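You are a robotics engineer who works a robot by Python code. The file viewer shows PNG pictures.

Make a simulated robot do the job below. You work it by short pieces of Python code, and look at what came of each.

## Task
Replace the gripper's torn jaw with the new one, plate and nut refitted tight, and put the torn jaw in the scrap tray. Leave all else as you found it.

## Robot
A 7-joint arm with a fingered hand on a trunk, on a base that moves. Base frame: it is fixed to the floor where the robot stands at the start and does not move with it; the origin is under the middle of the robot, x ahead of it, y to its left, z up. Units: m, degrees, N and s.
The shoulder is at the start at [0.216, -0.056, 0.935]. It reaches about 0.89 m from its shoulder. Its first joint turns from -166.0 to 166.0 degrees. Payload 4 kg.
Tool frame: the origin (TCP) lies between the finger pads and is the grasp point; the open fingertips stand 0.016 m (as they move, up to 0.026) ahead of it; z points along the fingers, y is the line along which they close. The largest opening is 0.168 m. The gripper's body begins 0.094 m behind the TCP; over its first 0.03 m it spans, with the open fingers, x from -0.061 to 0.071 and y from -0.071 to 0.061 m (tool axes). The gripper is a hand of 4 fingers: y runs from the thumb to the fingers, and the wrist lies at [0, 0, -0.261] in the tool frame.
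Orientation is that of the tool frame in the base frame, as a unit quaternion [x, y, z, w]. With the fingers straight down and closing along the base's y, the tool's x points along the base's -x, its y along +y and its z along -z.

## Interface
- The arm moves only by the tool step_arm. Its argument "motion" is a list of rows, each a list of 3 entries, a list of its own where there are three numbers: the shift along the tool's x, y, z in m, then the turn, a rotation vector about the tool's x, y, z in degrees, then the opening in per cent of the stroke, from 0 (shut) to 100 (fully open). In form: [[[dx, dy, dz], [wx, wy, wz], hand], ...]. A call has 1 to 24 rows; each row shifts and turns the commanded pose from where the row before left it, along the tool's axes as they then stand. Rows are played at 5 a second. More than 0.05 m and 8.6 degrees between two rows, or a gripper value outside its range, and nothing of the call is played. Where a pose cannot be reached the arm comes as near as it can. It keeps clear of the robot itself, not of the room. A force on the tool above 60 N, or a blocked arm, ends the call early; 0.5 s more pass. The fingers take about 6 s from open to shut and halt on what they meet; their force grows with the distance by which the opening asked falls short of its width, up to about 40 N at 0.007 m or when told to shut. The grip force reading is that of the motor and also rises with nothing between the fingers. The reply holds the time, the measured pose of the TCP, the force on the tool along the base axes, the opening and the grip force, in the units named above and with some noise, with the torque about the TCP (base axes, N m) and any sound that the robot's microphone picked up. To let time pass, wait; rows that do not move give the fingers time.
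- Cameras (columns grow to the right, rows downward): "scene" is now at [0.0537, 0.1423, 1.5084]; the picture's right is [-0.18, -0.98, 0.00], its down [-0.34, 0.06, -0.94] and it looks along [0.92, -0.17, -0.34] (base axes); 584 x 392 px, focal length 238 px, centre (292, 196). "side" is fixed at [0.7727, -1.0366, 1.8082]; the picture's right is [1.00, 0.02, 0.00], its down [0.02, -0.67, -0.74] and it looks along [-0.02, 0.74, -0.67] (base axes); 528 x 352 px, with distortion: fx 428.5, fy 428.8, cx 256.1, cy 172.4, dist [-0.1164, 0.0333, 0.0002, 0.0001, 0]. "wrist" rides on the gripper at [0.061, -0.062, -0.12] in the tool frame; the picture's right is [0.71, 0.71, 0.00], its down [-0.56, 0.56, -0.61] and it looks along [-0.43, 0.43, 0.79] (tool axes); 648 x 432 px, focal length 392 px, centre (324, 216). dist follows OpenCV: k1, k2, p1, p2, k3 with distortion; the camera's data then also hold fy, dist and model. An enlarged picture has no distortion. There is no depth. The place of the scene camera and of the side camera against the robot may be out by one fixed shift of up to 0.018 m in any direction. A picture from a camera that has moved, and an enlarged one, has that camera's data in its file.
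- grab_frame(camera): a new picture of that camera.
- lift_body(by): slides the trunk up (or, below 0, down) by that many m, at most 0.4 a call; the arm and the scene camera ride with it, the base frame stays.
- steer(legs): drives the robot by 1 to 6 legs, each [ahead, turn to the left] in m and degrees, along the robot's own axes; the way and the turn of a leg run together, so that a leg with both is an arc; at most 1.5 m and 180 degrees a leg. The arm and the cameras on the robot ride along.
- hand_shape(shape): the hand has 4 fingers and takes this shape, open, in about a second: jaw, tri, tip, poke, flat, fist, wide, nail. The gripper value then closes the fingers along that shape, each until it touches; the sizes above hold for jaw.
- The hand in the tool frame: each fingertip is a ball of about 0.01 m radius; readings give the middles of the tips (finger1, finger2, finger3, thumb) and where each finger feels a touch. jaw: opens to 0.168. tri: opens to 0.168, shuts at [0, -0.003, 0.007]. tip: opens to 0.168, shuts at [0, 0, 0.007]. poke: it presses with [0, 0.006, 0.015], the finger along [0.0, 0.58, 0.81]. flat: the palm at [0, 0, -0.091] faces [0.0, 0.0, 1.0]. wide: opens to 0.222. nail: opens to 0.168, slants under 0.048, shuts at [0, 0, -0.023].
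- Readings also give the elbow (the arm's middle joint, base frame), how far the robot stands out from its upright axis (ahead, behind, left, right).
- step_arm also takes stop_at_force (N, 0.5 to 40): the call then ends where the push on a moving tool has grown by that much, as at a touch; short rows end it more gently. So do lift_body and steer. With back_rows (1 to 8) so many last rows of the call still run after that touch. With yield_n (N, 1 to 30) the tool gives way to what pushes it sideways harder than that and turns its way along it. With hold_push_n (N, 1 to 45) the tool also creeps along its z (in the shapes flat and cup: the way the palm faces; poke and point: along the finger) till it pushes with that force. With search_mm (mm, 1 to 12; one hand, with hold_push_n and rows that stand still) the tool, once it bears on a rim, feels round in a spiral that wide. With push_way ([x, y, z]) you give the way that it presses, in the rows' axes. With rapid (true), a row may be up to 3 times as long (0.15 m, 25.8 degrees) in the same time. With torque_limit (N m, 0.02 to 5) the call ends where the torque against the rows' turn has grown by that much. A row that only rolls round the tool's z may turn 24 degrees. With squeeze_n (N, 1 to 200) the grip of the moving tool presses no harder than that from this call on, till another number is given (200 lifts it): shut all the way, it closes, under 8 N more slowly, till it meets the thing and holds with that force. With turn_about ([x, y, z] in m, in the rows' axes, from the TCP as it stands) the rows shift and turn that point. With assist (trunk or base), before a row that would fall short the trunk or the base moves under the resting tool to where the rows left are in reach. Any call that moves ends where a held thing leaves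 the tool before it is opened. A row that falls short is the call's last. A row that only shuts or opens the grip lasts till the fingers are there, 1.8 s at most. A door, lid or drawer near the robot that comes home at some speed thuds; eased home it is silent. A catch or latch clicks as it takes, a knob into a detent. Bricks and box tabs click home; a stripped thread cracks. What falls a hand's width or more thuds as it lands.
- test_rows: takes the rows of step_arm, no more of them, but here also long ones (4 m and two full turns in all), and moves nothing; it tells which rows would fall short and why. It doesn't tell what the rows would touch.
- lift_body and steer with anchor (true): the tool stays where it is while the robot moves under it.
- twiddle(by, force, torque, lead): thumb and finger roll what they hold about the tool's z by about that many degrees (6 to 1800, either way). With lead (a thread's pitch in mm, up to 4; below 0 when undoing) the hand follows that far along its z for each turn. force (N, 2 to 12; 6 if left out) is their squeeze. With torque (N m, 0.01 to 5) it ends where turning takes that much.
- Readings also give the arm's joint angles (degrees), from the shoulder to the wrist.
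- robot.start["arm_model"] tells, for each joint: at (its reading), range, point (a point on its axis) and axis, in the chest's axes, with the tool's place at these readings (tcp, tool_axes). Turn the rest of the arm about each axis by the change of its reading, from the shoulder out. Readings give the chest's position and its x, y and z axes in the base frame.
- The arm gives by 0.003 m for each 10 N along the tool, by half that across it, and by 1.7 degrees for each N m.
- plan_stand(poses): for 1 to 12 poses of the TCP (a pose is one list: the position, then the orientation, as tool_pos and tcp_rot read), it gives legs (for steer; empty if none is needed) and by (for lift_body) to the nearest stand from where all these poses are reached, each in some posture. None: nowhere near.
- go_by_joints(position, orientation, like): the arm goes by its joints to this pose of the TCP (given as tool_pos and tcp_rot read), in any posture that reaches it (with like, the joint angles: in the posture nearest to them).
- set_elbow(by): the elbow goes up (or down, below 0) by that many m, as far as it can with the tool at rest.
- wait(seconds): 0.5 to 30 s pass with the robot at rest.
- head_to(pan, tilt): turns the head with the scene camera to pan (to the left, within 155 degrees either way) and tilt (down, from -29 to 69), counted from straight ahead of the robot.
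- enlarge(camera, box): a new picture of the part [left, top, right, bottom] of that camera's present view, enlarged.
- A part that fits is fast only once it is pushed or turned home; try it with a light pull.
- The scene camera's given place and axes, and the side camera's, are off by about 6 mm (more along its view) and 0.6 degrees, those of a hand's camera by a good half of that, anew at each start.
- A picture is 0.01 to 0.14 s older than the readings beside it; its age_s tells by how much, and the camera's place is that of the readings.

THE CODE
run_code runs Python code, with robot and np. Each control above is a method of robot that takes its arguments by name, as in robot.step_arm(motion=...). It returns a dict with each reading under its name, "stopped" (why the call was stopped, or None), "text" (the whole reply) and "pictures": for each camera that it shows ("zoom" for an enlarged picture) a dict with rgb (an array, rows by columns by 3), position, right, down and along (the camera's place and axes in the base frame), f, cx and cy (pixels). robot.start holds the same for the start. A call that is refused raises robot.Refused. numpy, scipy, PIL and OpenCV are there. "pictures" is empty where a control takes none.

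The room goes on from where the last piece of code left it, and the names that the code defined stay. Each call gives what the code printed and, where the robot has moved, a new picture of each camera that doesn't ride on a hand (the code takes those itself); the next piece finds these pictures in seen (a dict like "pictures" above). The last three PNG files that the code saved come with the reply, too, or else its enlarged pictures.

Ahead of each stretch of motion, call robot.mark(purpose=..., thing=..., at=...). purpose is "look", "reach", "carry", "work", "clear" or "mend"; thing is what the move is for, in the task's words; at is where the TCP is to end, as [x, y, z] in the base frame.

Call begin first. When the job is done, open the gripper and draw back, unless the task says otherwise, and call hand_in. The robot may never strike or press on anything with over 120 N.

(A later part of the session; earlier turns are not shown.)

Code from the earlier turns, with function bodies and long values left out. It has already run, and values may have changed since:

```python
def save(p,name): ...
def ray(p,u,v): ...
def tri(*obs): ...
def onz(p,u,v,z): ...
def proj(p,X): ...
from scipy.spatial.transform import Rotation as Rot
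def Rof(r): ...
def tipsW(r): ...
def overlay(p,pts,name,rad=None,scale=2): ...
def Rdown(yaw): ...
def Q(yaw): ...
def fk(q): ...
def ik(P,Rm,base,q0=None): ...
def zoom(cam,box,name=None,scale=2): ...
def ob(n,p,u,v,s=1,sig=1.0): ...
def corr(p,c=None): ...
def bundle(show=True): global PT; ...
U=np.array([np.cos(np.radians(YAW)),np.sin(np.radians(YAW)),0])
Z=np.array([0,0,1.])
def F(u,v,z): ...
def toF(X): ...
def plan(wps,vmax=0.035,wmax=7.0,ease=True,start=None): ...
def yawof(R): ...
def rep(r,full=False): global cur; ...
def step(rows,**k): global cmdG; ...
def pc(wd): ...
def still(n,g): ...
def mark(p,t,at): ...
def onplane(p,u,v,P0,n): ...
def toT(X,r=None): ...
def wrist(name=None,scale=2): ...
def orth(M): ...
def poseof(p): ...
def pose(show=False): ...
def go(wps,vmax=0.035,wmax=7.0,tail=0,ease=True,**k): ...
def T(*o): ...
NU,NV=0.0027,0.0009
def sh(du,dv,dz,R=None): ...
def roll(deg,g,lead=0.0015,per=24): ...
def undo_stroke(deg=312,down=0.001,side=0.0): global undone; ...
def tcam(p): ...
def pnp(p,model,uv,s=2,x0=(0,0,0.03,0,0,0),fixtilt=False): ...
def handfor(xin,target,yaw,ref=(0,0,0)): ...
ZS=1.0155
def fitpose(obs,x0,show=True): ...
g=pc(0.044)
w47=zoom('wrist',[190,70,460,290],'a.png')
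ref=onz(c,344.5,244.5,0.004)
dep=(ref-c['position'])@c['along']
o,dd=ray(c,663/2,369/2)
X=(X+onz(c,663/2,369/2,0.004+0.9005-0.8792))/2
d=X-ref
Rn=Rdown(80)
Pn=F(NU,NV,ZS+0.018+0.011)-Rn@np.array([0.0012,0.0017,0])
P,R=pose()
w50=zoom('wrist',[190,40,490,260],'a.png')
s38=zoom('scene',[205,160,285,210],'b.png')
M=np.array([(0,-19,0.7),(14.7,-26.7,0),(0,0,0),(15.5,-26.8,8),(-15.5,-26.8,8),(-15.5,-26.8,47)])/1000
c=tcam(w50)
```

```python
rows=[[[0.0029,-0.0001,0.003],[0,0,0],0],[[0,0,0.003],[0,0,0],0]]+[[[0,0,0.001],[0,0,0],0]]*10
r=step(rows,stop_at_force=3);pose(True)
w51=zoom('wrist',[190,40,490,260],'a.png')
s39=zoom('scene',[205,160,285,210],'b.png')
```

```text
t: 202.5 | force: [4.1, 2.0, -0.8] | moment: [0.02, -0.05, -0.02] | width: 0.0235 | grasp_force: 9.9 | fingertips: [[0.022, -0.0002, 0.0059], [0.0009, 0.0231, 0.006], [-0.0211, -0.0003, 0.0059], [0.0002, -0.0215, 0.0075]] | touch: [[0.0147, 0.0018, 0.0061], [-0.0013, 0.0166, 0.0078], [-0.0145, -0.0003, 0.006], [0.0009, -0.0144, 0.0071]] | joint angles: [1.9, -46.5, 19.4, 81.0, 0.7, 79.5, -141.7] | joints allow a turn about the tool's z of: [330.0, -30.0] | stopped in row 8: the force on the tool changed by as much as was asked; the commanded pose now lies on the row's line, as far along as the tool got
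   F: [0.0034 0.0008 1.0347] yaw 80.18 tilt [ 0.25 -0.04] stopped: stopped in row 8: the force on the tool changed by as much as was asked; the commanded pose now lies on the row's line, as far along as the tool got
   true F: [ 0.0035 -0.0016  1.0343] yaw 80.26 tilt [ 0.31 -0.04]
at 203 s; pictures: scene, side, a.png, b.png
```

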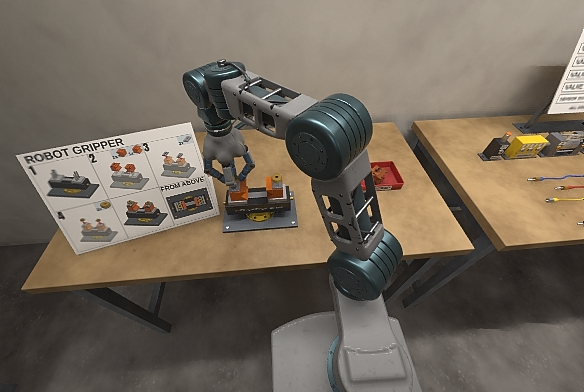

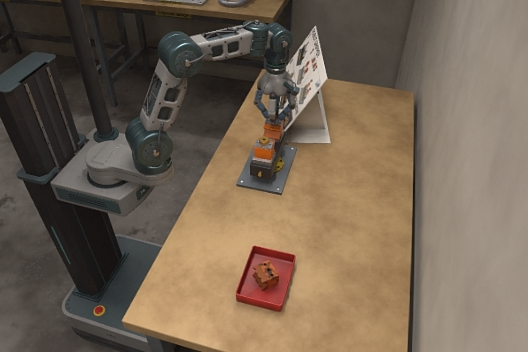

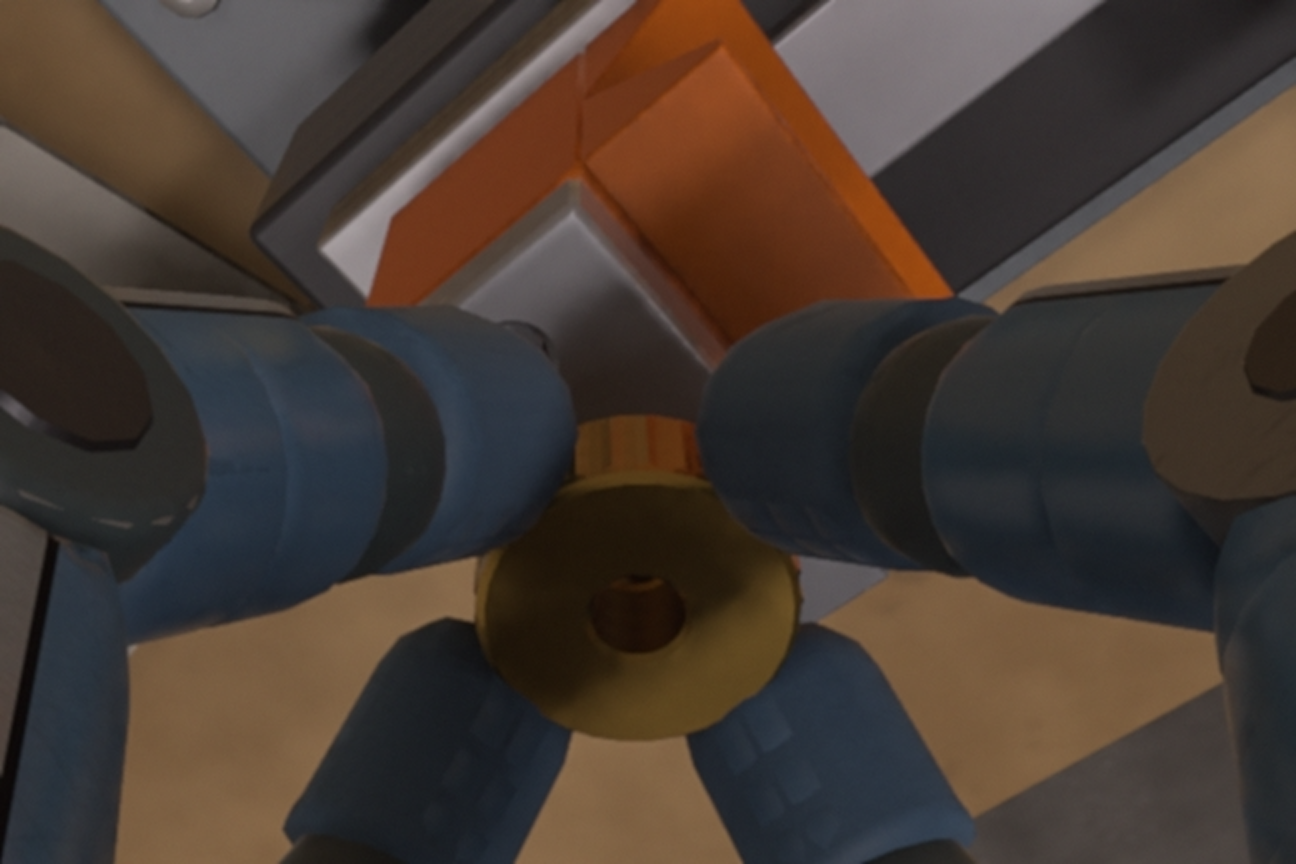

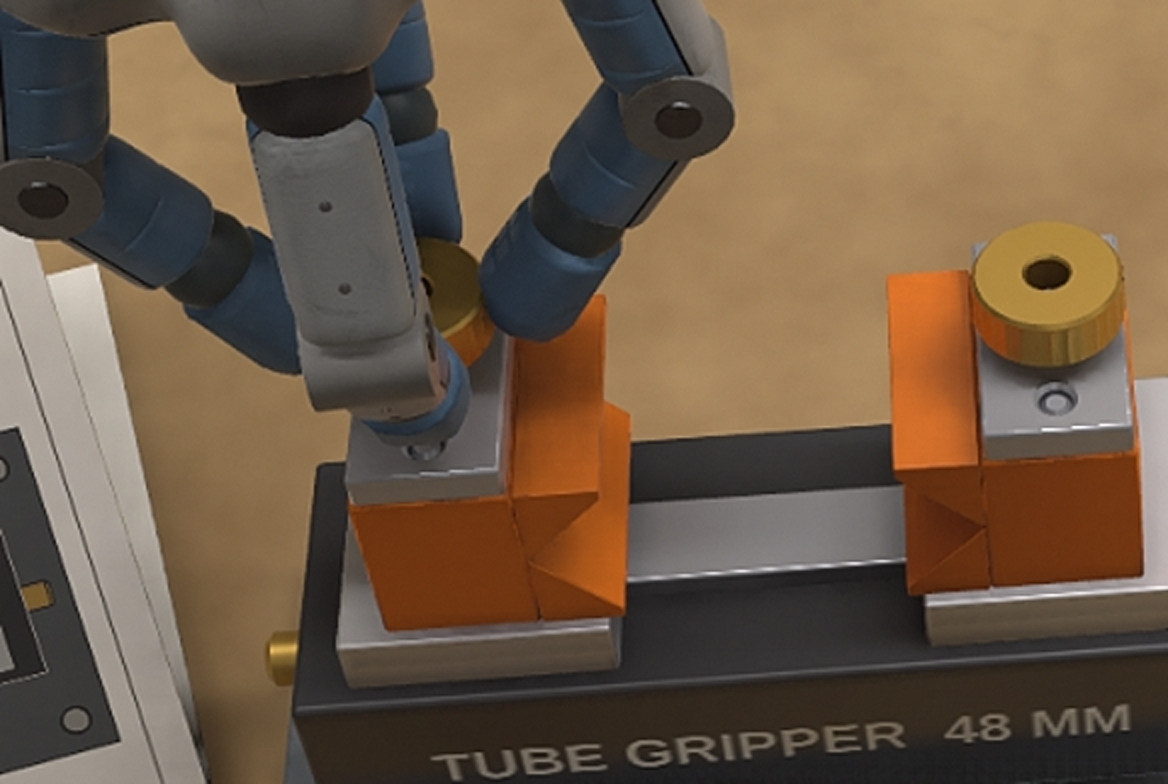

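```python
mark('work','nut',F(NU,NV,1.026))
r=step([[sh(0.0007,0.0007,-0.0008),[0,0,0],0]]+still(3,0));pose(True)
w52=zoom('wrist',[190,70,460,290],'a.png',1)
s40=zoom('scene',[205,160,285,210],'b.png')
```

```text
t: 203.8 | force: [1.2, 2.4, -0.5] | mean force: [1.91, 1.83, -0.49] | moment: [-0.01, -0.03, -0.02] | width: 0.0233 | grasp_force: 10.0 | fingertips: [[0.022, -0.0002, 0.0059], [-0.0004, 0.0221, 0.0076], [-0.0211, -0.0003, 0.0059], [0.0002, -0.0201, 0.0074]] | touch: [[0.0148, 0.0008, 0.0056], [-0.0009, 0.0155, 0.0067], [-0.0143, -0.0002, 0.0055], [0.0004, -0.0138, 0.0061]] | joint angles: [1.9, -46.4, 19.5, 80.8, 0.5, 79.6, -141.6] | joints allow a turn about the tool's z of: [330.0, -30.0]
   F: [0.0036 0.0006 1.0345] yaw 80.18 tilt [0.16 0.03] stopped: None
   true F: [ 0.0038 -0.0017  1.0341] yaw 80.30 tilt [ 0.23 -0.07]
at 204 s; pictures: scene, side, a.png, b.png
```

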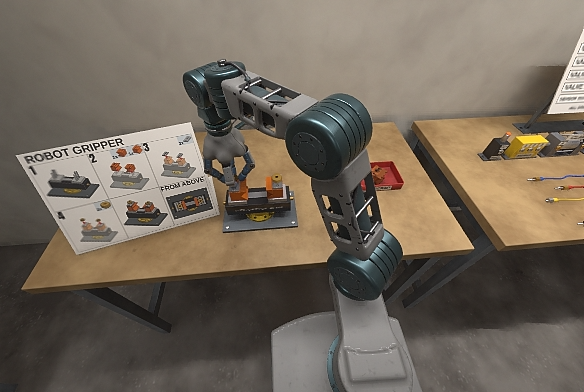

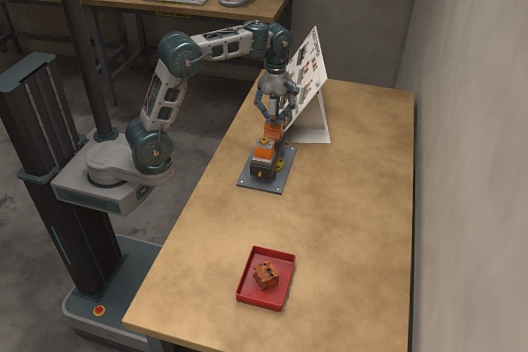

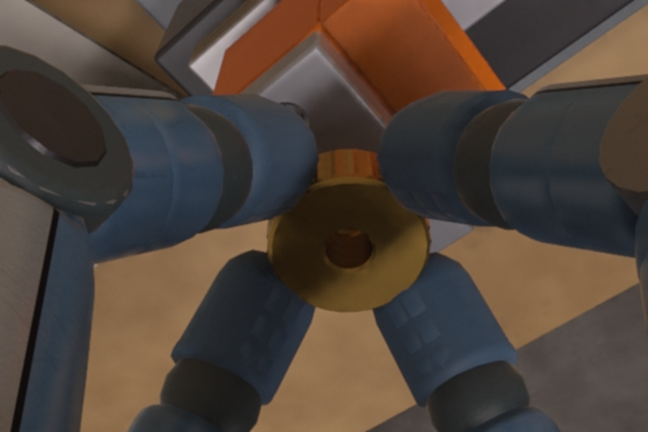

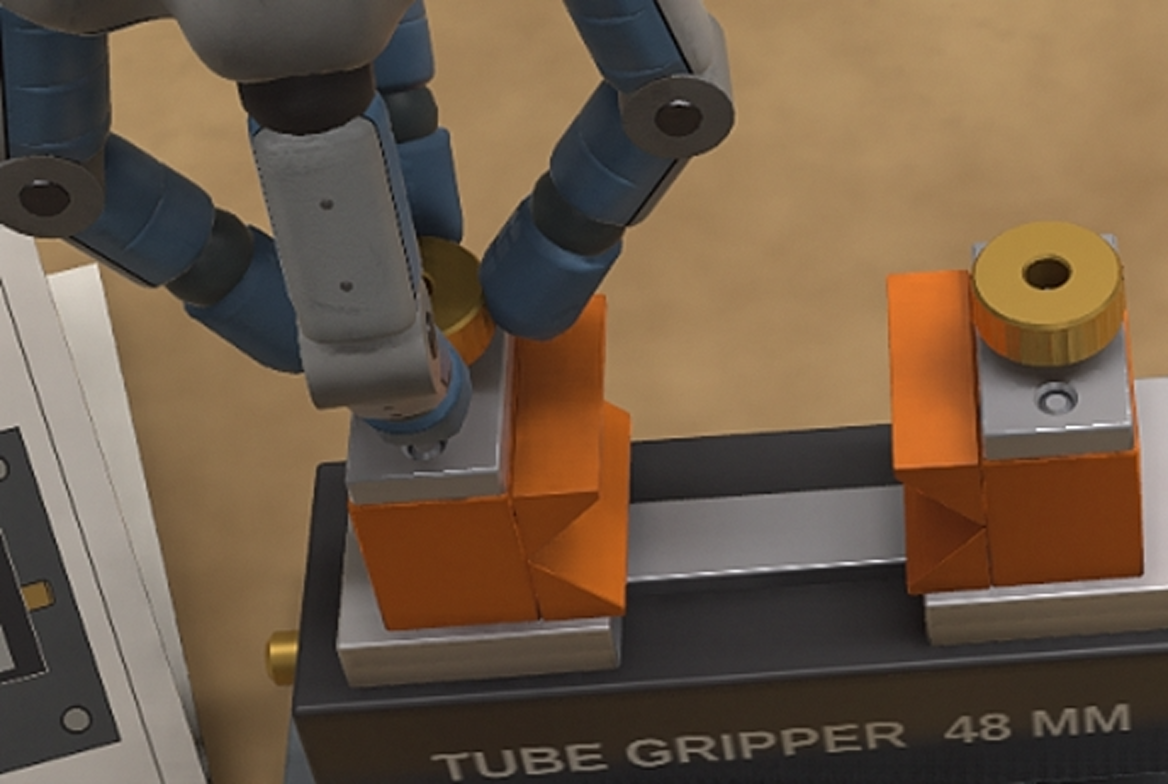

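```python
r=step([[sh(0.0006,0.0013,-0.0005),[0,0,0],0],[[0,0,0.001],[0,0,0],0]]+still(3,0));pose(True)
w53=zoom('wrist',[190,70,460,290],'a.png',1)
s41=zoom('scene',[205,160,285,210],'b.png')
```

```text
t: 205.3 | force: [0.0, -0.2, 1.2] | mean force: [0.09, 0.34, 1.1] | moment: [0.0, -0.03, 0.0] | width: 0.0232 | grasp_force: 10.6 | fingertips: [[0.022, -0.0002, 0.0059], [-0.0004, 0.0221, 0.0076], [-0.0211, -0.0003, 0.0059], [0.0002, -0.0201, 0.0074]] | touch: [[0.015, 0.001, 0.0056], [-0.0016, 0.0162, 0.0069], [-0.0145, 0.0, 0.0055], [0.0009, -0.0136, 0.0067]] | joint angles: [1.8, -46.4, 19.7, 80.8, 0.7, 79.5, -141.8] | joints allow a turn about the tool's z of: [330.0, -30.0]
   F: [0.0033 0.0012 1.0326] yaw 80.18 tilt [ 0.19 -0.13] stopped: None
   true F: [0.0033 0.0009 1.0315] yaw 80.27 tilt [ 0.13 -0.14]
at 205 s; pictures: scene, side, a.png, b.png
```

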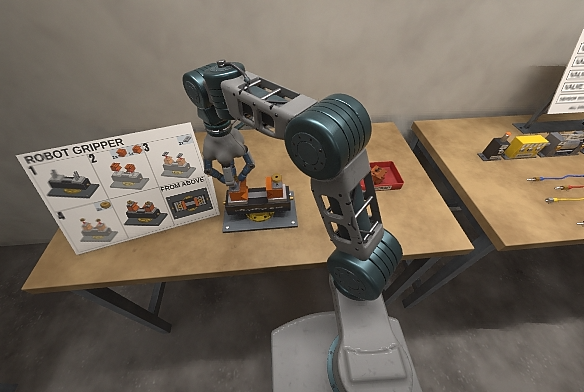

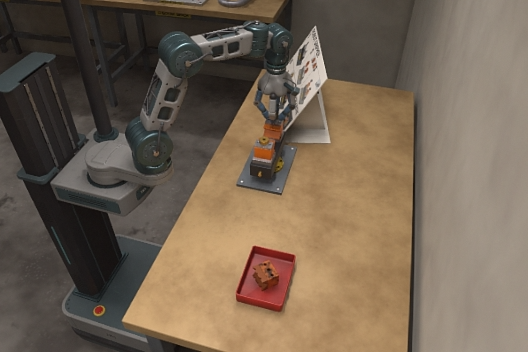

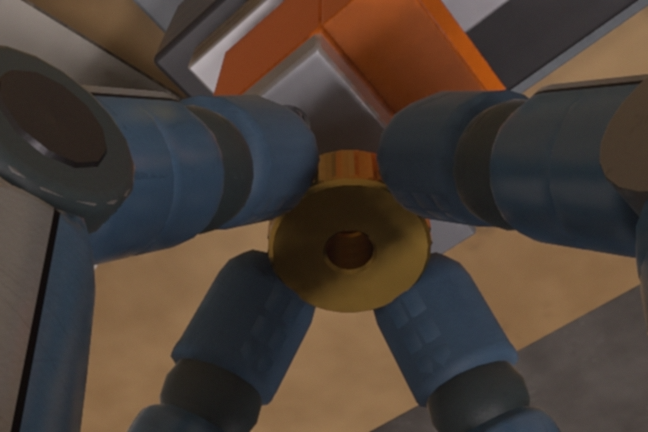

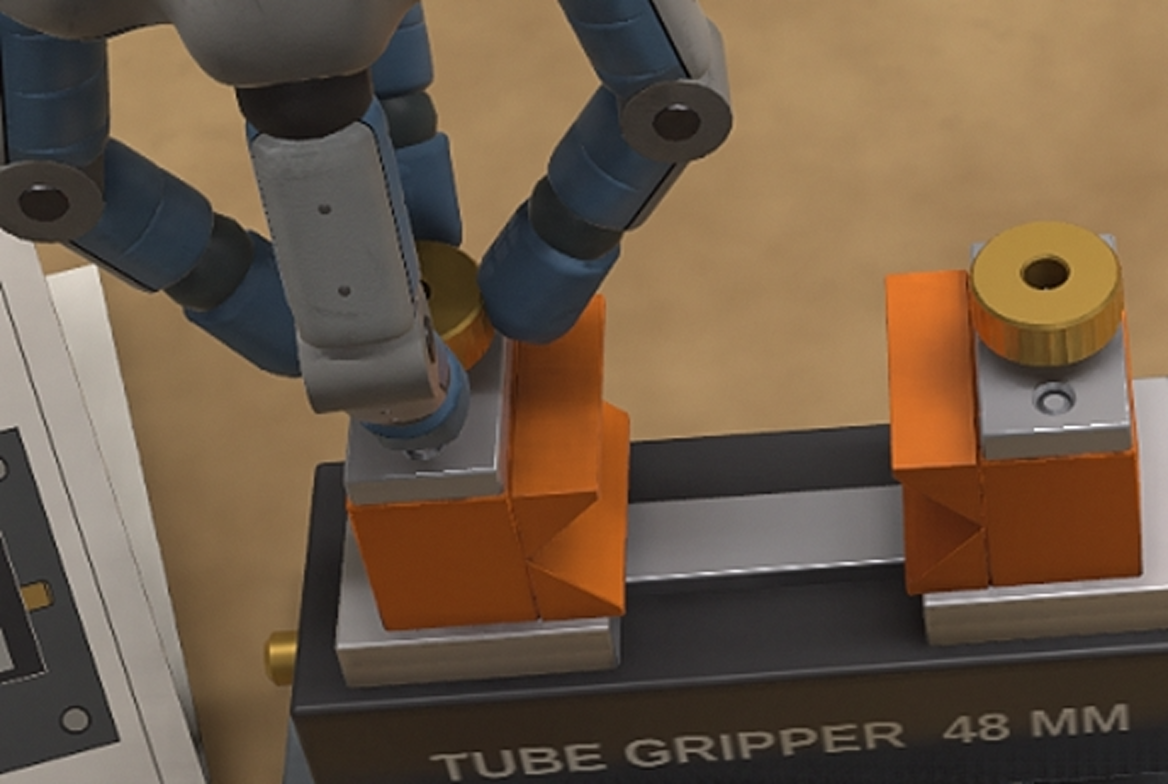

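```python
rows=roll(312,0,lead=0.00125);rows[0][0][2]+=0.0004
r=step(rows+still(3,0),torque_limit=0.15,turn_about=[0.0004,0.0009,0.0]);pose(True)
w54=zoom('wrist',[190,70,460,290],'a.png',1)
z35=zoom('side',[245,95,305,140],'c.png')
```

```text
t: 209.0 | force: [0.1, -1.3, 0.0] | mean force: [-0.35, -0.48, 0.72] | moment: [-0.02, 0.0, -0.02] | width: 0.0233 | grasp_force: 10.1 | fingertips: [[0.022, -0.0002, 0.0059], [-0.0004, 0.0221, 0.0076], [-0.0211, -0.0003, 0.0059], [0.0002, -0.0201, 0.0074]] | touch: [[0.0157, 0.0007, 0.0052], [-0.0011, 0.0159, 0.0076], [-0.0134, -0.0005, 0.006], [0.0012, -0.0132, 0.0068]] | joint angles: [-33.7, 2.6, 11.0, 92.9, 1.1, 75.9, 156.6] | joints allow a turn about the tool's z of: [20.0, -340.0]
   F: [0.0027 0.0017 1.0311] yaw 128.05 tilt [ 0.34 -0.07] stopped: None
   true F: [0.0038 0.0013 1.0312] yaw 128.15 tilt [ 0.37 -0.05]
at 209 s; pictures: scene, side, a.png, c.png
```

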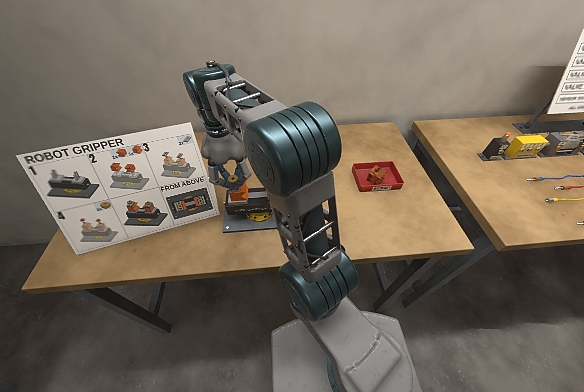

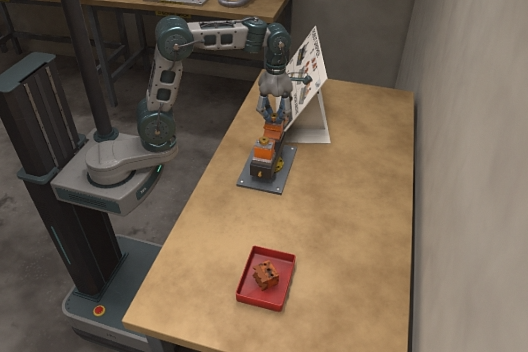

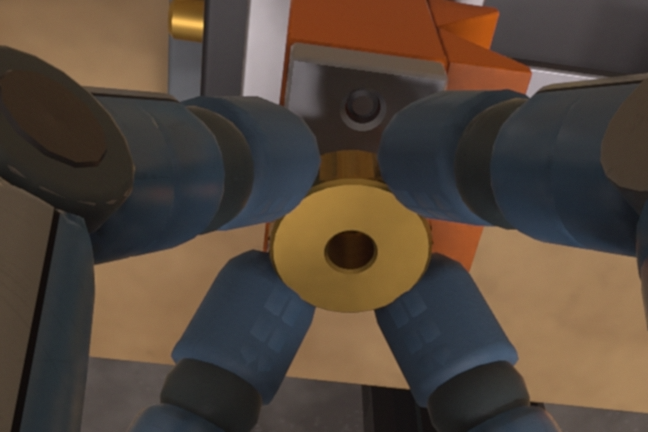

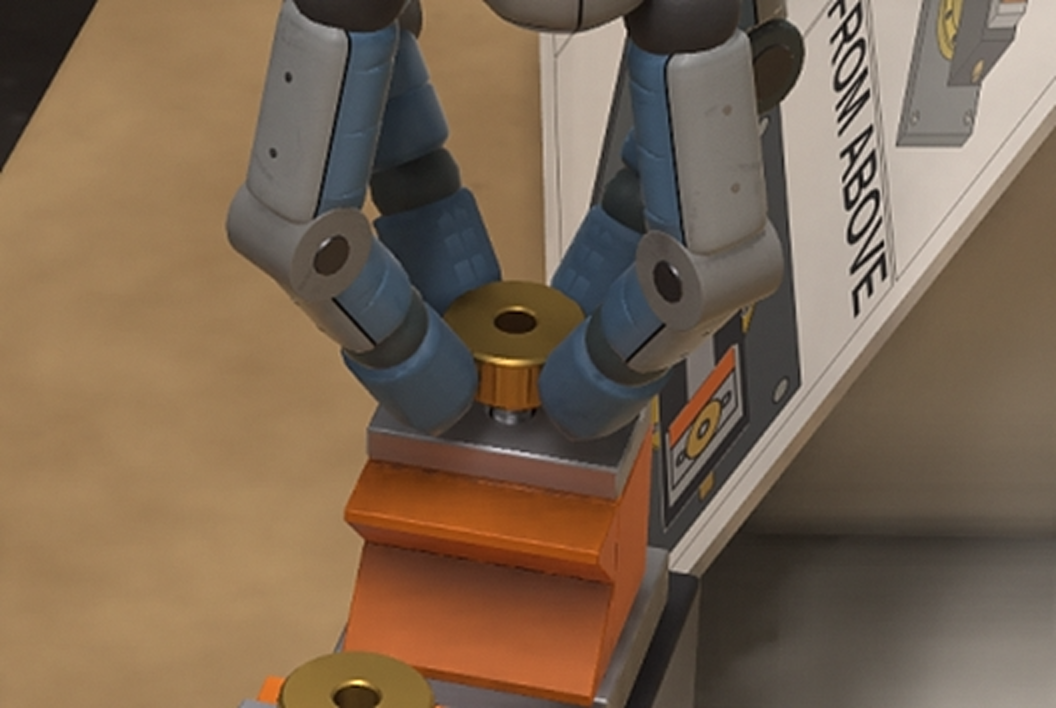

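```python
def windback(deg=312,up=0.0,side=0.0,fwd=0.0,sq=10):
    g=pc(0.037)
    rows=still(1,g)+roll(-deg,g,lead=up*360/deg)
    rows[1][0][0]+=side*0.71-fwd*0.71;rows[1][0][1]+=side*0.71+fwd*0.71
    return step(rows+still(2,0),squeeze_n=sq)
windback(up=0.0018,side=0.0012)
w55=zoom('wrist',[190,70,460,290],'a.png',1)
s42=zoom('scene',[205,160,285,210],'b.png')
```

```text
t: 214.4 | force: [-0.8, -0.3, -0.5] | mean force: [0.25, 0.42, -0.33] | moment: [0.01, 0.04, 0.01] | width: 0.029 | grasp_force: 10.1 | fingertips: [[0.022, -0.0002, 0.0059], [0.0001, 0.0225, 0.006], [-0.0211, -0.0003, 0.0059], [-0.0008, -0.0205, 0.0057]] | touch: [[0.0159, 0.0004, 0.0063], [0.0004, 0.016, 0.0058], [-0.0143, 0.0009, 0.0055], [0.0012, -0.0142, 0.0055]] | joint angles: [1.0, -44.8, 19.5, 81.3, -1.1, 79.3, -140.7] | joints allow a turn about the tool's z of: [330.0, -30.0]
   F: [0.0031 0.0025 1.0305] yaw 80.18 tilt [-0.25  0.04] stopped: None
at 214 s; pictures: scene, side, a.png, b.png
```

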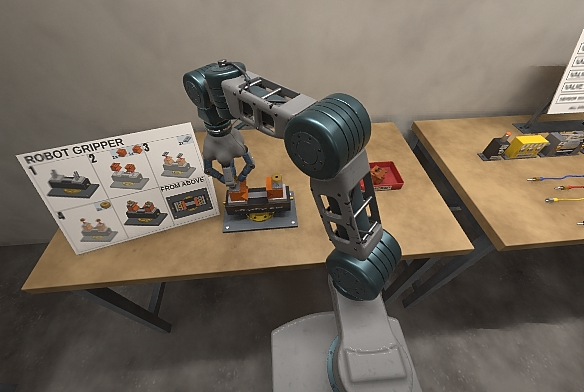

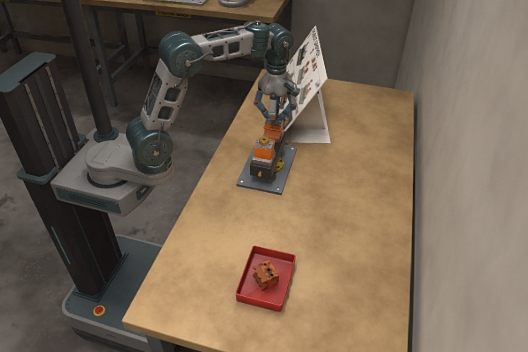

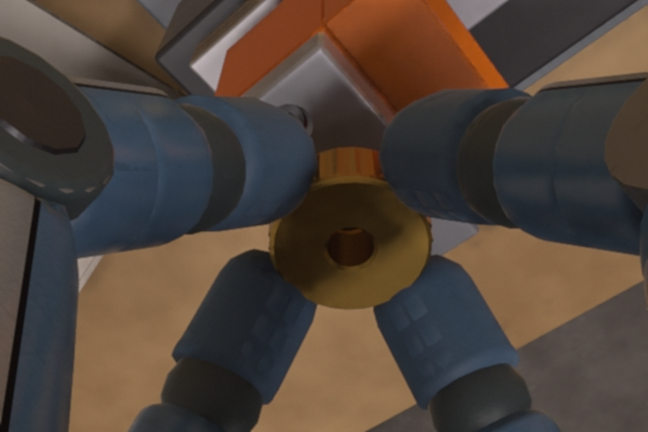

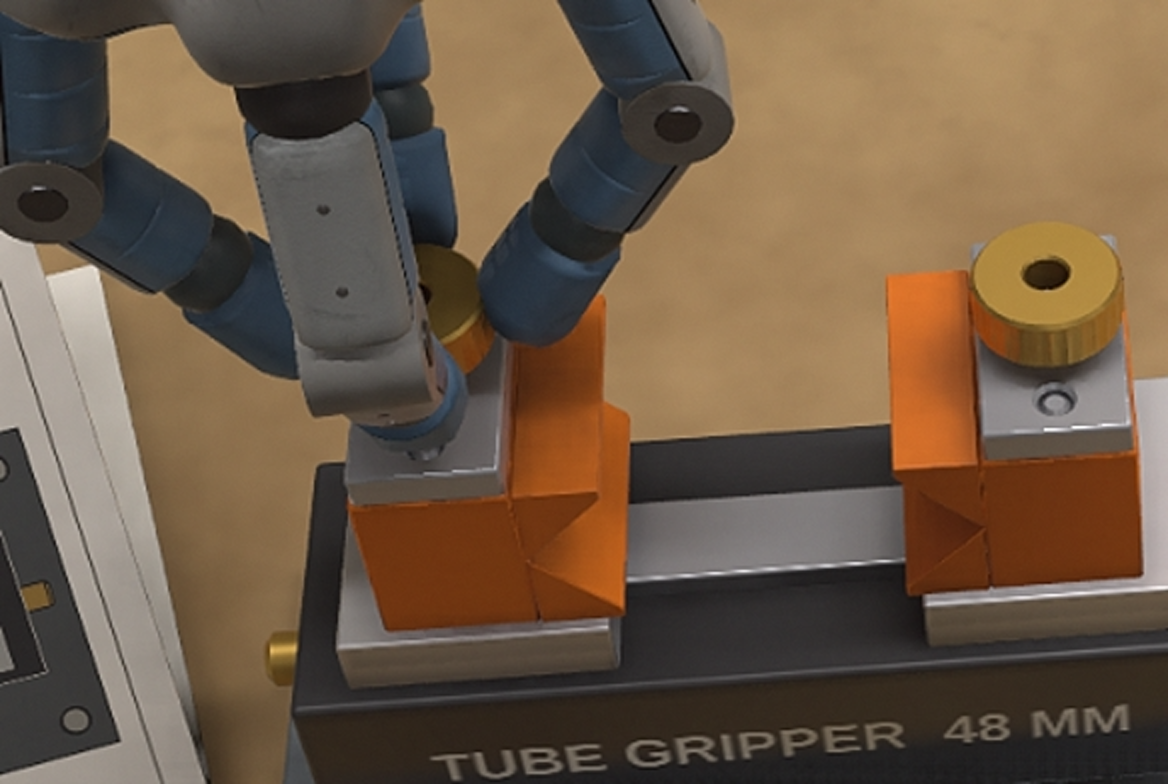

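```python
done=312
r=step(roll(312,0,lead=0.00125),torque_limit=0.15,turn_about=[0.0006,0.0007,0.0]);done+=312
zoom('wrist',[190,70,460,290],'c.png',1)
assert r['stopped'] is None
def windback(deg=312,up=0.0,side=0.0,fwd=0.0,sq=10):
    g=pc(0.037)
    rows=still(1,g)+roll(-deg,g,lead=up*360/deg)
    rows[-1][0][0]+=side*0.71-fwd*0.71;rows[-1][0][1]+=side*0.71+fwd*0.71
    return step(rows+still(2,0),squeeze_n=sq)
windback(up=0.0003,side=0.001)
w56=zoom('wrist',[190,70,460,290],'a.png',1)
s43=zoom('scene',[205,160,285,210],'b.png')
```

```text
t: 217.5 | force: [-0.7, 2.7, 0.4] | moment: [0.04, 0.05, 0.03] | width: 0.029 | grasp_force: 9.9 | fingertips: [[0.022, -0.0002, 0.0059], [0.0001, 0.0225, 0.006], [-0.0211, -0.0003, 0.0059], [-0.0008, -0.0205, 0.0057]] | touch: [[0.0163, 0.0013, 0.0061], [-0.0002, 0.0167, 0.0063], [-0.0144, -0.0008, 0.0062], [0.0012, -0.0135, 0.0055]] | joint angles: [-33.8, 3.2, 10.8, 93.5, 0.1, 75.4, 157.2] | joints allow a turn about the tool's z of: [20.0, -340.0]
   F: [0.0026 0.0014 1.0296] yaw 127.90 tilt [0.36 0.05] stopped: None
t: 222.4 | force: [-0.5, -0.3, -0.3] | mean force: [-0.02, -0.45, 0.0] | moment: [0.01, -0.03, 0.0] | width: 0.0251 | grasp_force: 6.8 | fingertips: [[0.0222, 0.0001, 0.0075], [0.0003, 0.0219, 0.0071], [-0.0219, -0.0004, 0.0064], [0.0, -0.0228, 0.0072]] | touch: [[0.0153, -0.002, 0.0065], [0.0004, 0.0144, 0.0066], [-0.0148, -0.0002, 0.0059], [0.0005, -0.0146, 0.0067]] | joint angles: [0.7, -44.8, 18.9, 82.6, -0.1, 78.6, -141.1] | joints allow a turn about the tool's z of: [330.0, -30.0]
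   F: [0.003  0.0007 1.0296] yaw 79.77 tilt [-0.09  0.07] stopped: None
at 222 s; pictures: scene, side, c.png, a.png, b.png
```

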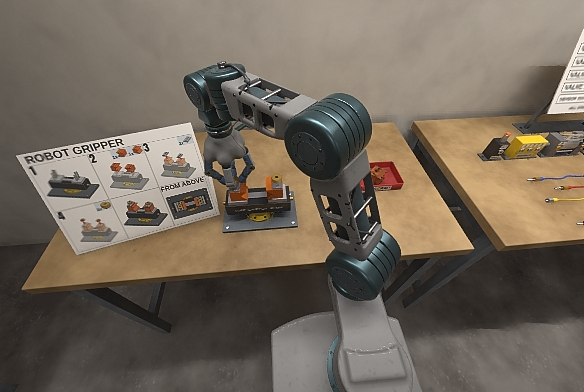

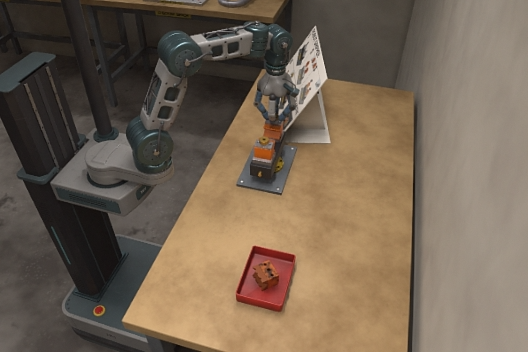

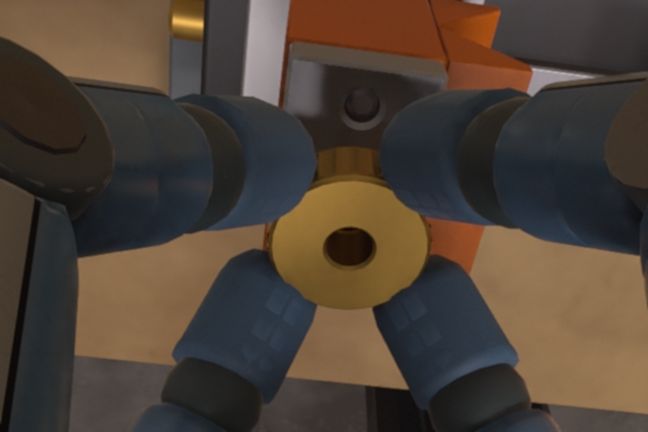

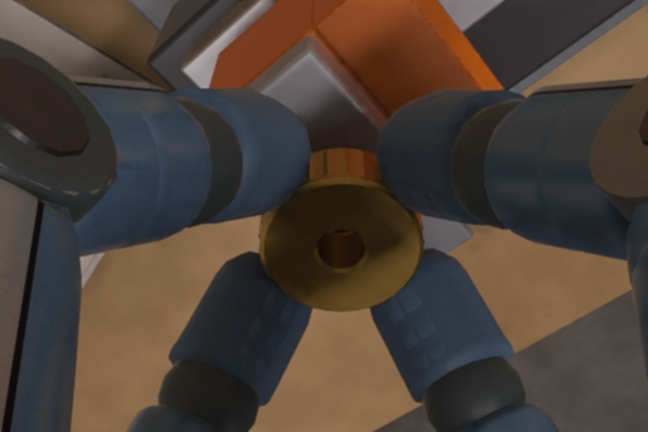

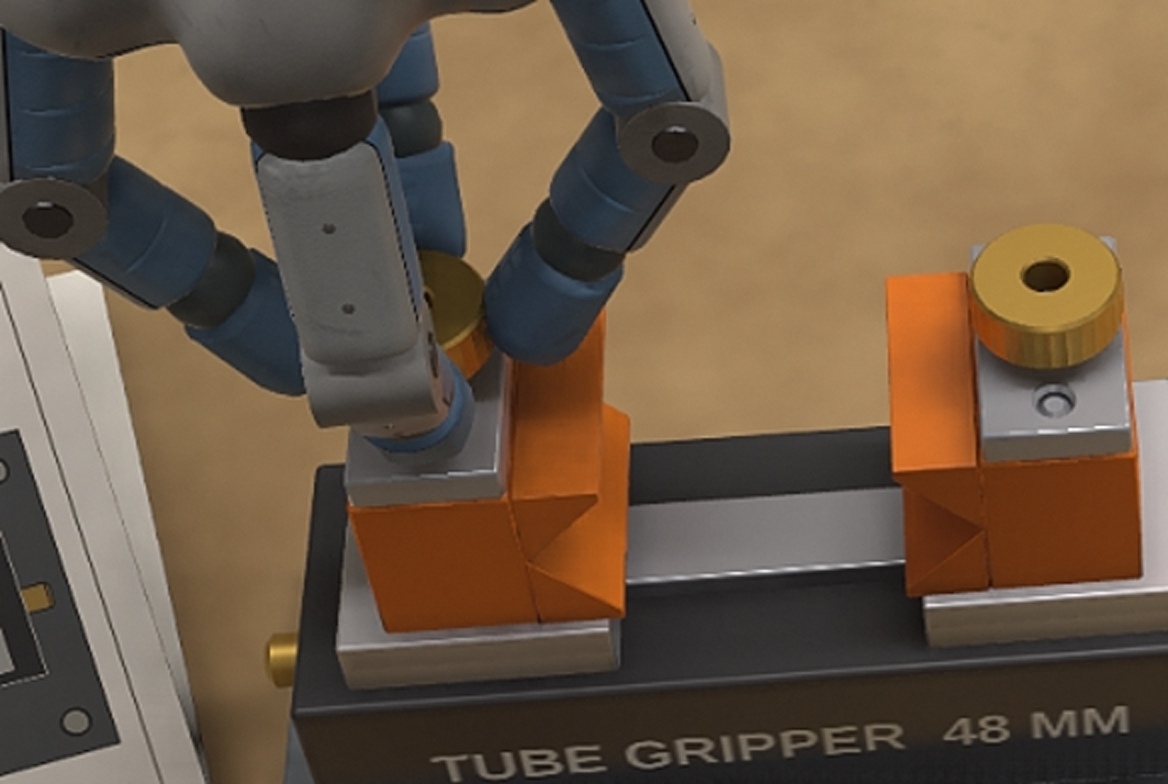

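```python
for k in range(2):
    r=step(roll(312,0,lead=0.00125),torque_limit=0.15);done+=312
    assert r['stopped'] is None
    windback(up=0.001 if k==0 else 0.0007,side=-0.0002 if k==0 else 0)
    w57=zoom('wrist',[190,70,460,290],'ca'[k]+'.png',1)
s44=zoom('scene',[205,160,285,210],'b.png')
```

```text
t: 225.6 | force: [2.2, -0.7, 0.3] | moment: [-0.03, -0.02, 0.05] | width: 0.0264 | grasp_force: 7.3 | fingertips: [[0.0222, 0.0001, 0.0075], [0.0004, 0.0202, 0.0072], [-0.0219, -0.0004, 0.0064], [-0.0001, -0.0219, 0.0059]] | touch: [[0.0151, -0.0006, 0.0062], [0.0007, 0.0143, 0.0067], [-0.0147, 0.0004, 0.006], [-0.0004, -0.0149, 0.006]] | joint angles: [-33.2, 2.0, 11.0, 93.5, 0.8, 75.6, 156.9] | joints allow a turn about the tool's z of: [20.0, -340.0]
   F: [ 0.0031 -0.      1.0281] yaw 127.95 tilt [-0.07 -0.34] stopped: None
t: 230.6 | force: [1.1, -0.6, -0.4] | mean force: [0.71, 0.02, 0.31] | moment: [0.0, -0.03, -0.05] | width: 0.0269 | grasp_force: 7.1 | fingertips: [[0.0206, 0.0003, 0.0057], [0.0004, 0.0202, 0.0072], [-0.0226, -0.0004, 0.0063], [-0.0009, -0.0225, 0.0064]] | touch: [[0.0136, -0.0012, 0.0055], [0.0016, 0.014, 0.0067], [-0.0165, 0.0002, 0.0062], [-0.0006, -0.0157, 0.0062]] | joint angles: [1.3, -46.0, 18.8, 82.5, 1.4, 78.6, -142.1] | joints allow a turn about the tool's z of: [330.0, -30.0]
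   F: [ 0.0015 -0.      1.0301] yaw 80.02 tilt [ 0.19 -0.13] stopped: None
t: 233.8 | force: [-1.4, -1.4, 0.2] | moment: [0.0, -0.02, 0.0] | width: 0.0272 | grasp_force: 10.3 | fingertips: [[0.0206, 0.0003, 0.0057], [-0.0003, 0.0211, 0.0062], [-0.0226, -0.0004, 0.0063], [-0.0007, -0.0221, 0.0065]] | touch: [[0.014, -0.0017, 0.0063], [-0.0006, 0.0142, 0.0059], [-0.0155, 0.0001, 0.0062], [-0.0006, -0.0153, 0.0061]] | joint angles: [-33.5, 3.0, 10.9, 93.6, -0.1, 75.4, 157.5] | joints allow a turn about the tool's z of: [20.0, -340.0]
   F: [ 0.0021 -0.0012  1.029 ] yaw 127.64 tilt [ 0.11 -0.02] stopped: None
t: 238.7 | force: [0.9, 0.6, 0.4] | mean force: [0.09, -0.15, -0.41] | moment: [0.0, -0.03, 0.01] | width: 0.0254 | grasp_force: 7.2 | fingertips: [[0.0211, -0.0004, 0.0068], [0.0, 0.0216, 0.0065], [-0.0232, 0.0, 0.0072], [-0.0008, -0.0221, 0.0069]] | touch: [[0.0138, -0.0003, 0.0074], [0.0, 0.0147, 0.0058], [-0.015, -0.0001, 0.0071], [0.0005, -0.0146, 0.0063]] | joint angles: [1.2, -45.6, 19.1, 82.1, 0.8, 78.8, -141.9] | joints allow a turn about the tool's z of: [330.0, -30.0]
   F: [0.0025 0.0007 1.0279] yaw 80.18 tilt [ 0.09 -0.07] stopped: None
at 239 s; pictures: scene, side, c.png, a.png, b.png
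```

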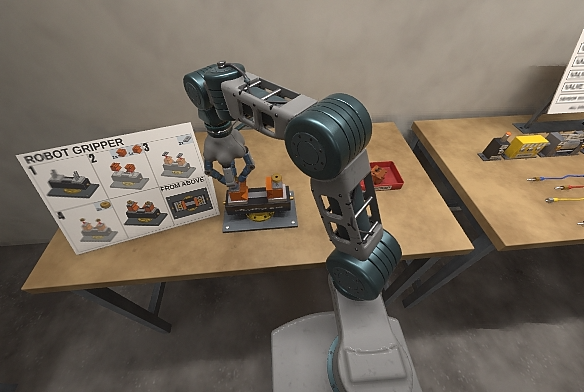

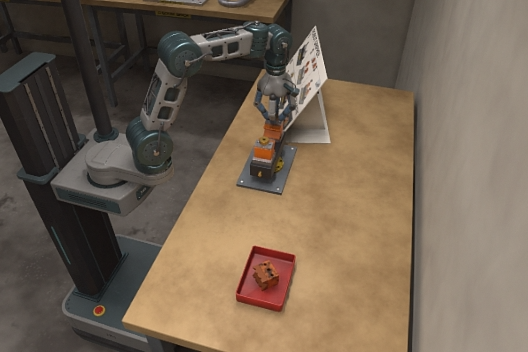

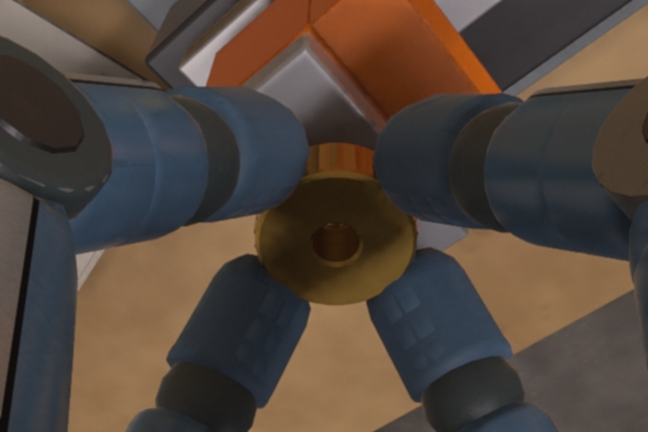

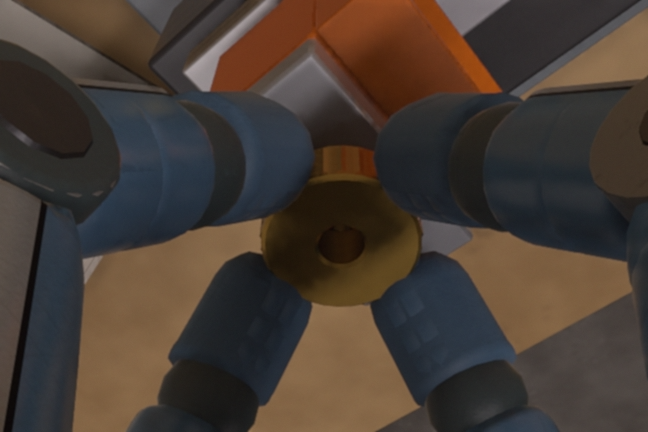

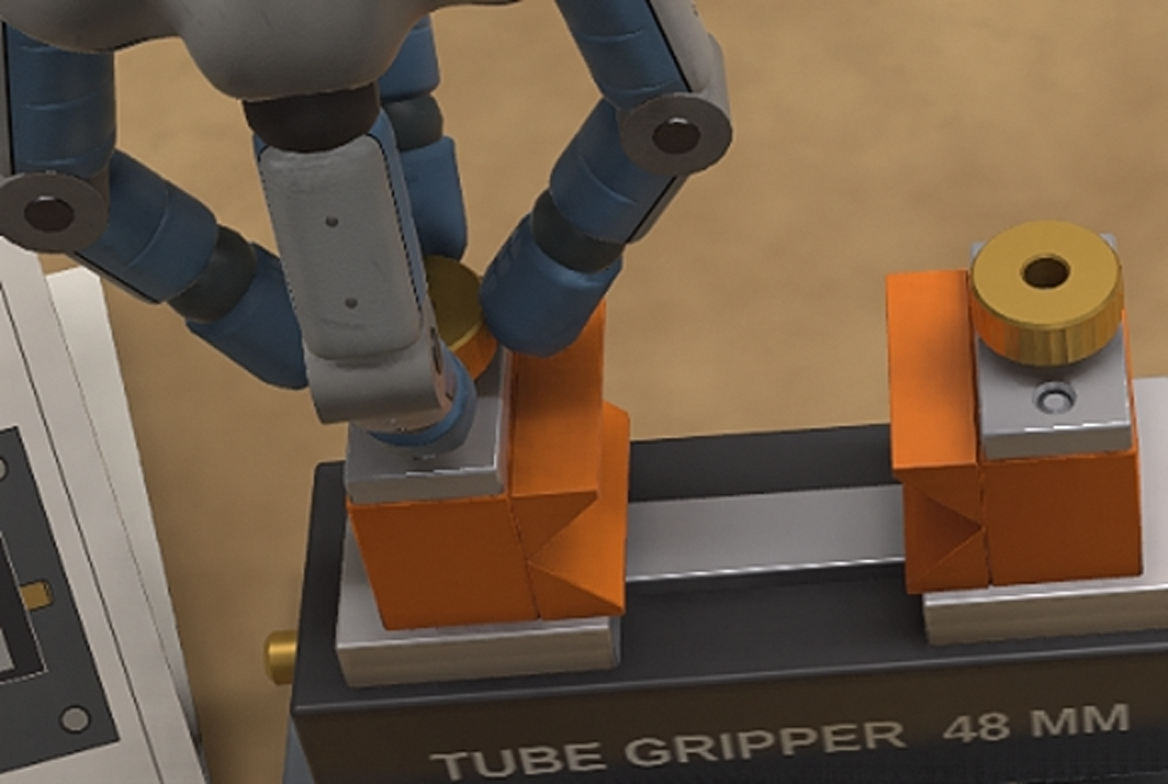

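```python
r=step(roll(312,0,lead=0.00125),torque_limit=0.15);done+=312
if r['stopped'] is None:
    windback(up=0.0)
    zoom('wrist',[190,70,460,290],'c.png',1)
    s45=zoom('scene',[205,160,285,210],'b.png')
    r=step(roll(120,0,lead=0.00125)+roll(190,0,lead=0.00125,per=10),torque_limit=0.12)
w58=zoom('wrist',[190,70,460,290],'a.png',1)
```

```text
t: 242.0 | force: [1.7, -1.0, -0.4] | moment: [-0.04, 0.02, 0.04] | width: 0.0273 | grasp_force: 10.0 | fingertips: [[0.0208, -0.0004, 0.006], [0.0, 0.0216, 0.0065], [-0.0224, 0.0001, 0.0056], [0.0002, -0.0217, 0.006]] | touch: [[0.014, 0.0005, 0.006], [-0.0002, 0.0157, 0.0062], [-0.0154, 0.0007, 0.0063], [0.0005, -0.0157, 0.0065]] | joint angles: [-32.4, 0.9, 10.9, 93.5, 0.9, 75.5, 157.4] | joints allow a turn about the tool's z of: [20.0, -340.0]
   F: [0.0026 0.0009 1.0284] yaw 127.69 tilt [ 0.2  -0.16] stopped: None
t: 247.1 | force: [0.9, 0.3, 0.4] | mean force: [1.53, 0.17, -0.1] | moment: [0.01, -0.05, 0.01] | width: 0.026 | grasp_force: 9.9 | fingertips: [[0.0225, -0.0003, 0.0067], [0.0001, 0.0214, 0.006], [-0.0212, -0.0004, 0.0058], [0.0004, -0.0222, 0.0056]] | touch: [[0.0155, -0.0003, 0.0072], [0.0006, 0.0137, 0.0052], [-0.0149, -0.0003, 0.0064], [0.0001, -0.0148, 0.0074]] | joint angles: [1.5, -46.0, 19.4, 81.9, -0.1, 78.8, -141.2] | joints allow a turn about the tool's z of: [330.0, -30.0]
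   F: [ 0.0022 -0.0001  1.0281] yaw 80.02 tilt [-0.13 -0.19] stopped: None
t: 252.4 | force: [0.1, 1.4, -0.1] | moment: [0.01, 0.04, 0.11] | width: 0.0255 | grasp_force: 10.0 | fingertips: [[0.0225, -0.0003, 0.0067], [0.0001, 0.0214, 0.006], [-0.0208, 0.0, 0.0073], [0.0004, -0.0222, 0.0056]] | touch: [[0.0157, 0.0001, 0.0066], [-0.0013, 0.0137, 0.006], [-0.0152, -0.0006, 0.0071], [0.0, -0.0156, 0.0057]] | joint angles: [-31.8, 0.5, 10.8, 93.8, -0.3, 75.4, 156.2] | joints allow a turn about the tool's z of: [20.0, -340.0]
   F: [0.0021 0.0015 1.0271] yaw 130.05 tilt [-0.09  0.13] stopped: None
at 252 s; pictures: scene, side, c.png, b.png, a.png
```

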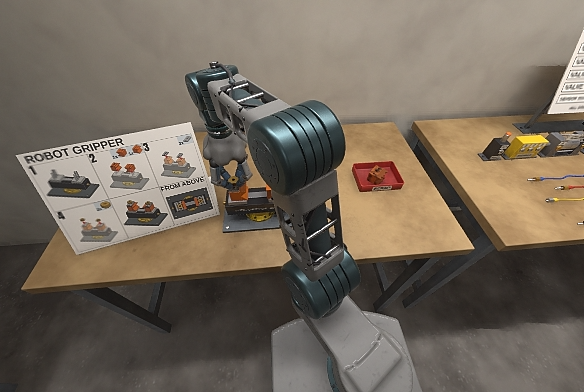

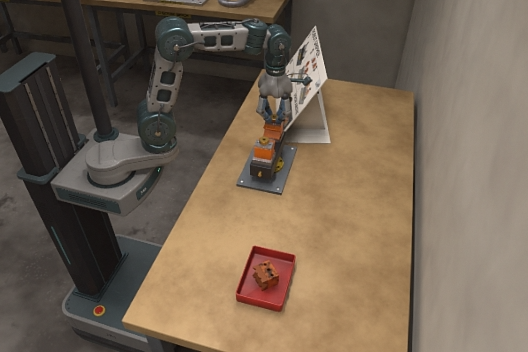

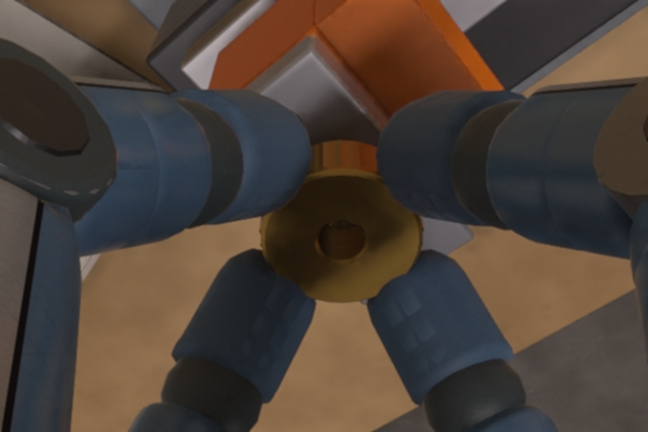

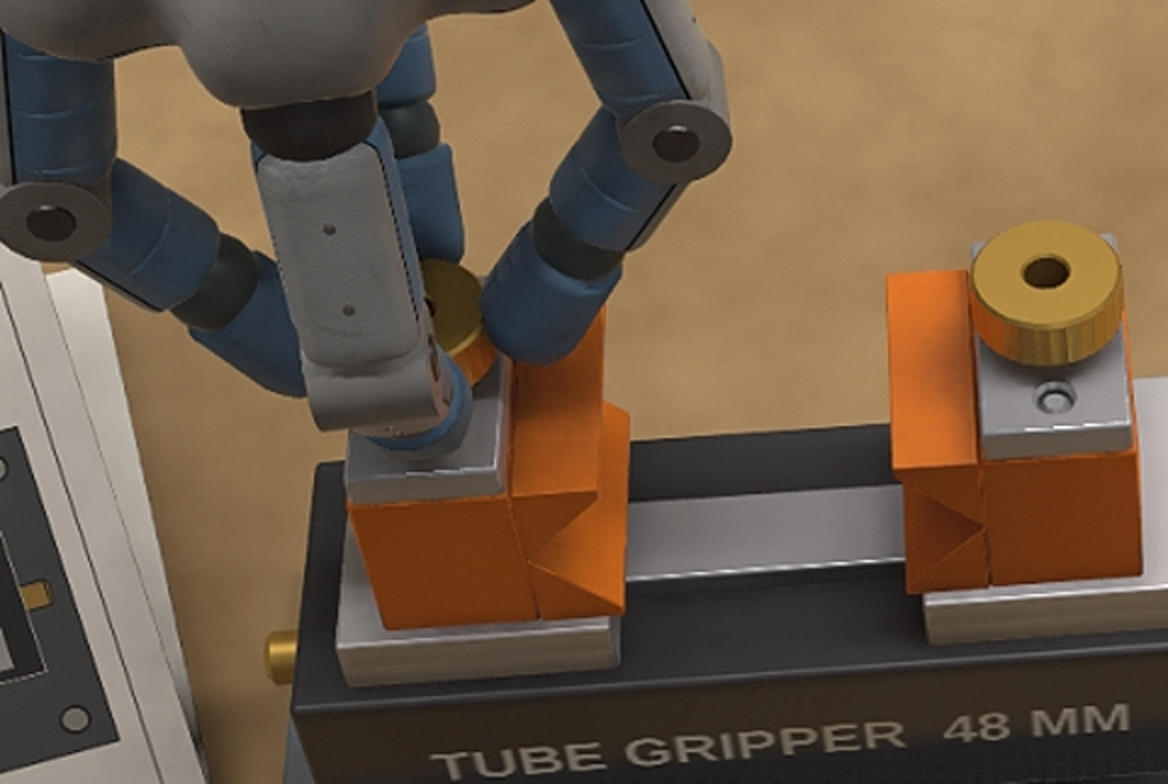

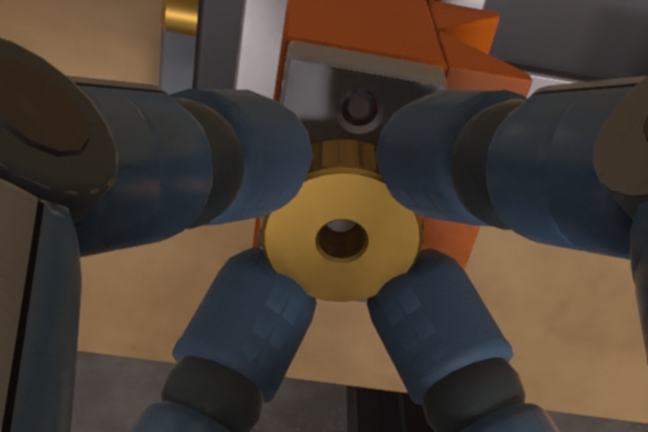

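```python
g=pc(0.037)
step(still(1,g)+roll(-72,g,lead=-0.0005*5)+still(4,0),squeeze_n=25)
w59=zoom('wrist',[190,70,460,290],'c.png',1)
r=step(roll(24,0,lead=0.00125,per=2),torque_limit=0.3)
w60=zoom('wrist',[190,70,460,290],'a.png',1)
```

```text
t: 255.7 | force: [-1.9, -0.9, 0.1] | mean force: [-1.13, -0.71, -0.04] | moment: [-0.06, 0.02, -0.04] | width: 0.0251 | grasp_force: 25.4 | fingertips: [[0.0211, 0.0002, 0.0064], [0.0011, 0.022, 0.0062], [-0.0199, 0.0009, 0.0072], [0.0001, -0.0204, 0.0059]] | touch: [[0.0151, 0.0002, 0.0059], [-0.0009, 0.0159, 0.0063], [-0.014, 0.0003, 0.0065], [0.0, -0.014, 0.0058]] | joint angles: [-22.9, -12.9, 11.5, 93.0, 0.9, 75.5, 87.6] | joints allow a turn about the tool's z of: [90.0, -270.0]
   F: [ 0.0026 -0.0004  1.0278] yaw -158.10 tilt [ 0.15 -0.05] stopped: None
t: 258.4 | force: [1.2, 2.9, 0.5] | moment: [-0.05, 0.0, 0.13] | width: 0.0253 | grasp_force: 24.6 | fingertips: [[0.0211, 0.0002, 0.0064], [0.0011, 0.022, 0.0062], [-0.02, -0.0002, 0.0065], [0.0001, -0.0204, 0.0059]] | touch: [[0.0147, 0.0003, 0.0053], [0.0004, 0.0149, 0.0065], [-0.0141, 0.0003, 0.0058], [0.0002, -0.015, 0.0063]] | joint angles: [-26.1, -8.1, 11.1, 93.5, 0.6, 75.4, 109.8] | joints allow a turn about the tool's z of: [70.0, -290.0]
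   F: [ 0.0027 -0.0002  1.0276] yaw 178.40 tilt [ 0.17 -0.19] stopped: None
at 258 s; pictures: scene, side, c.png, a.png
```

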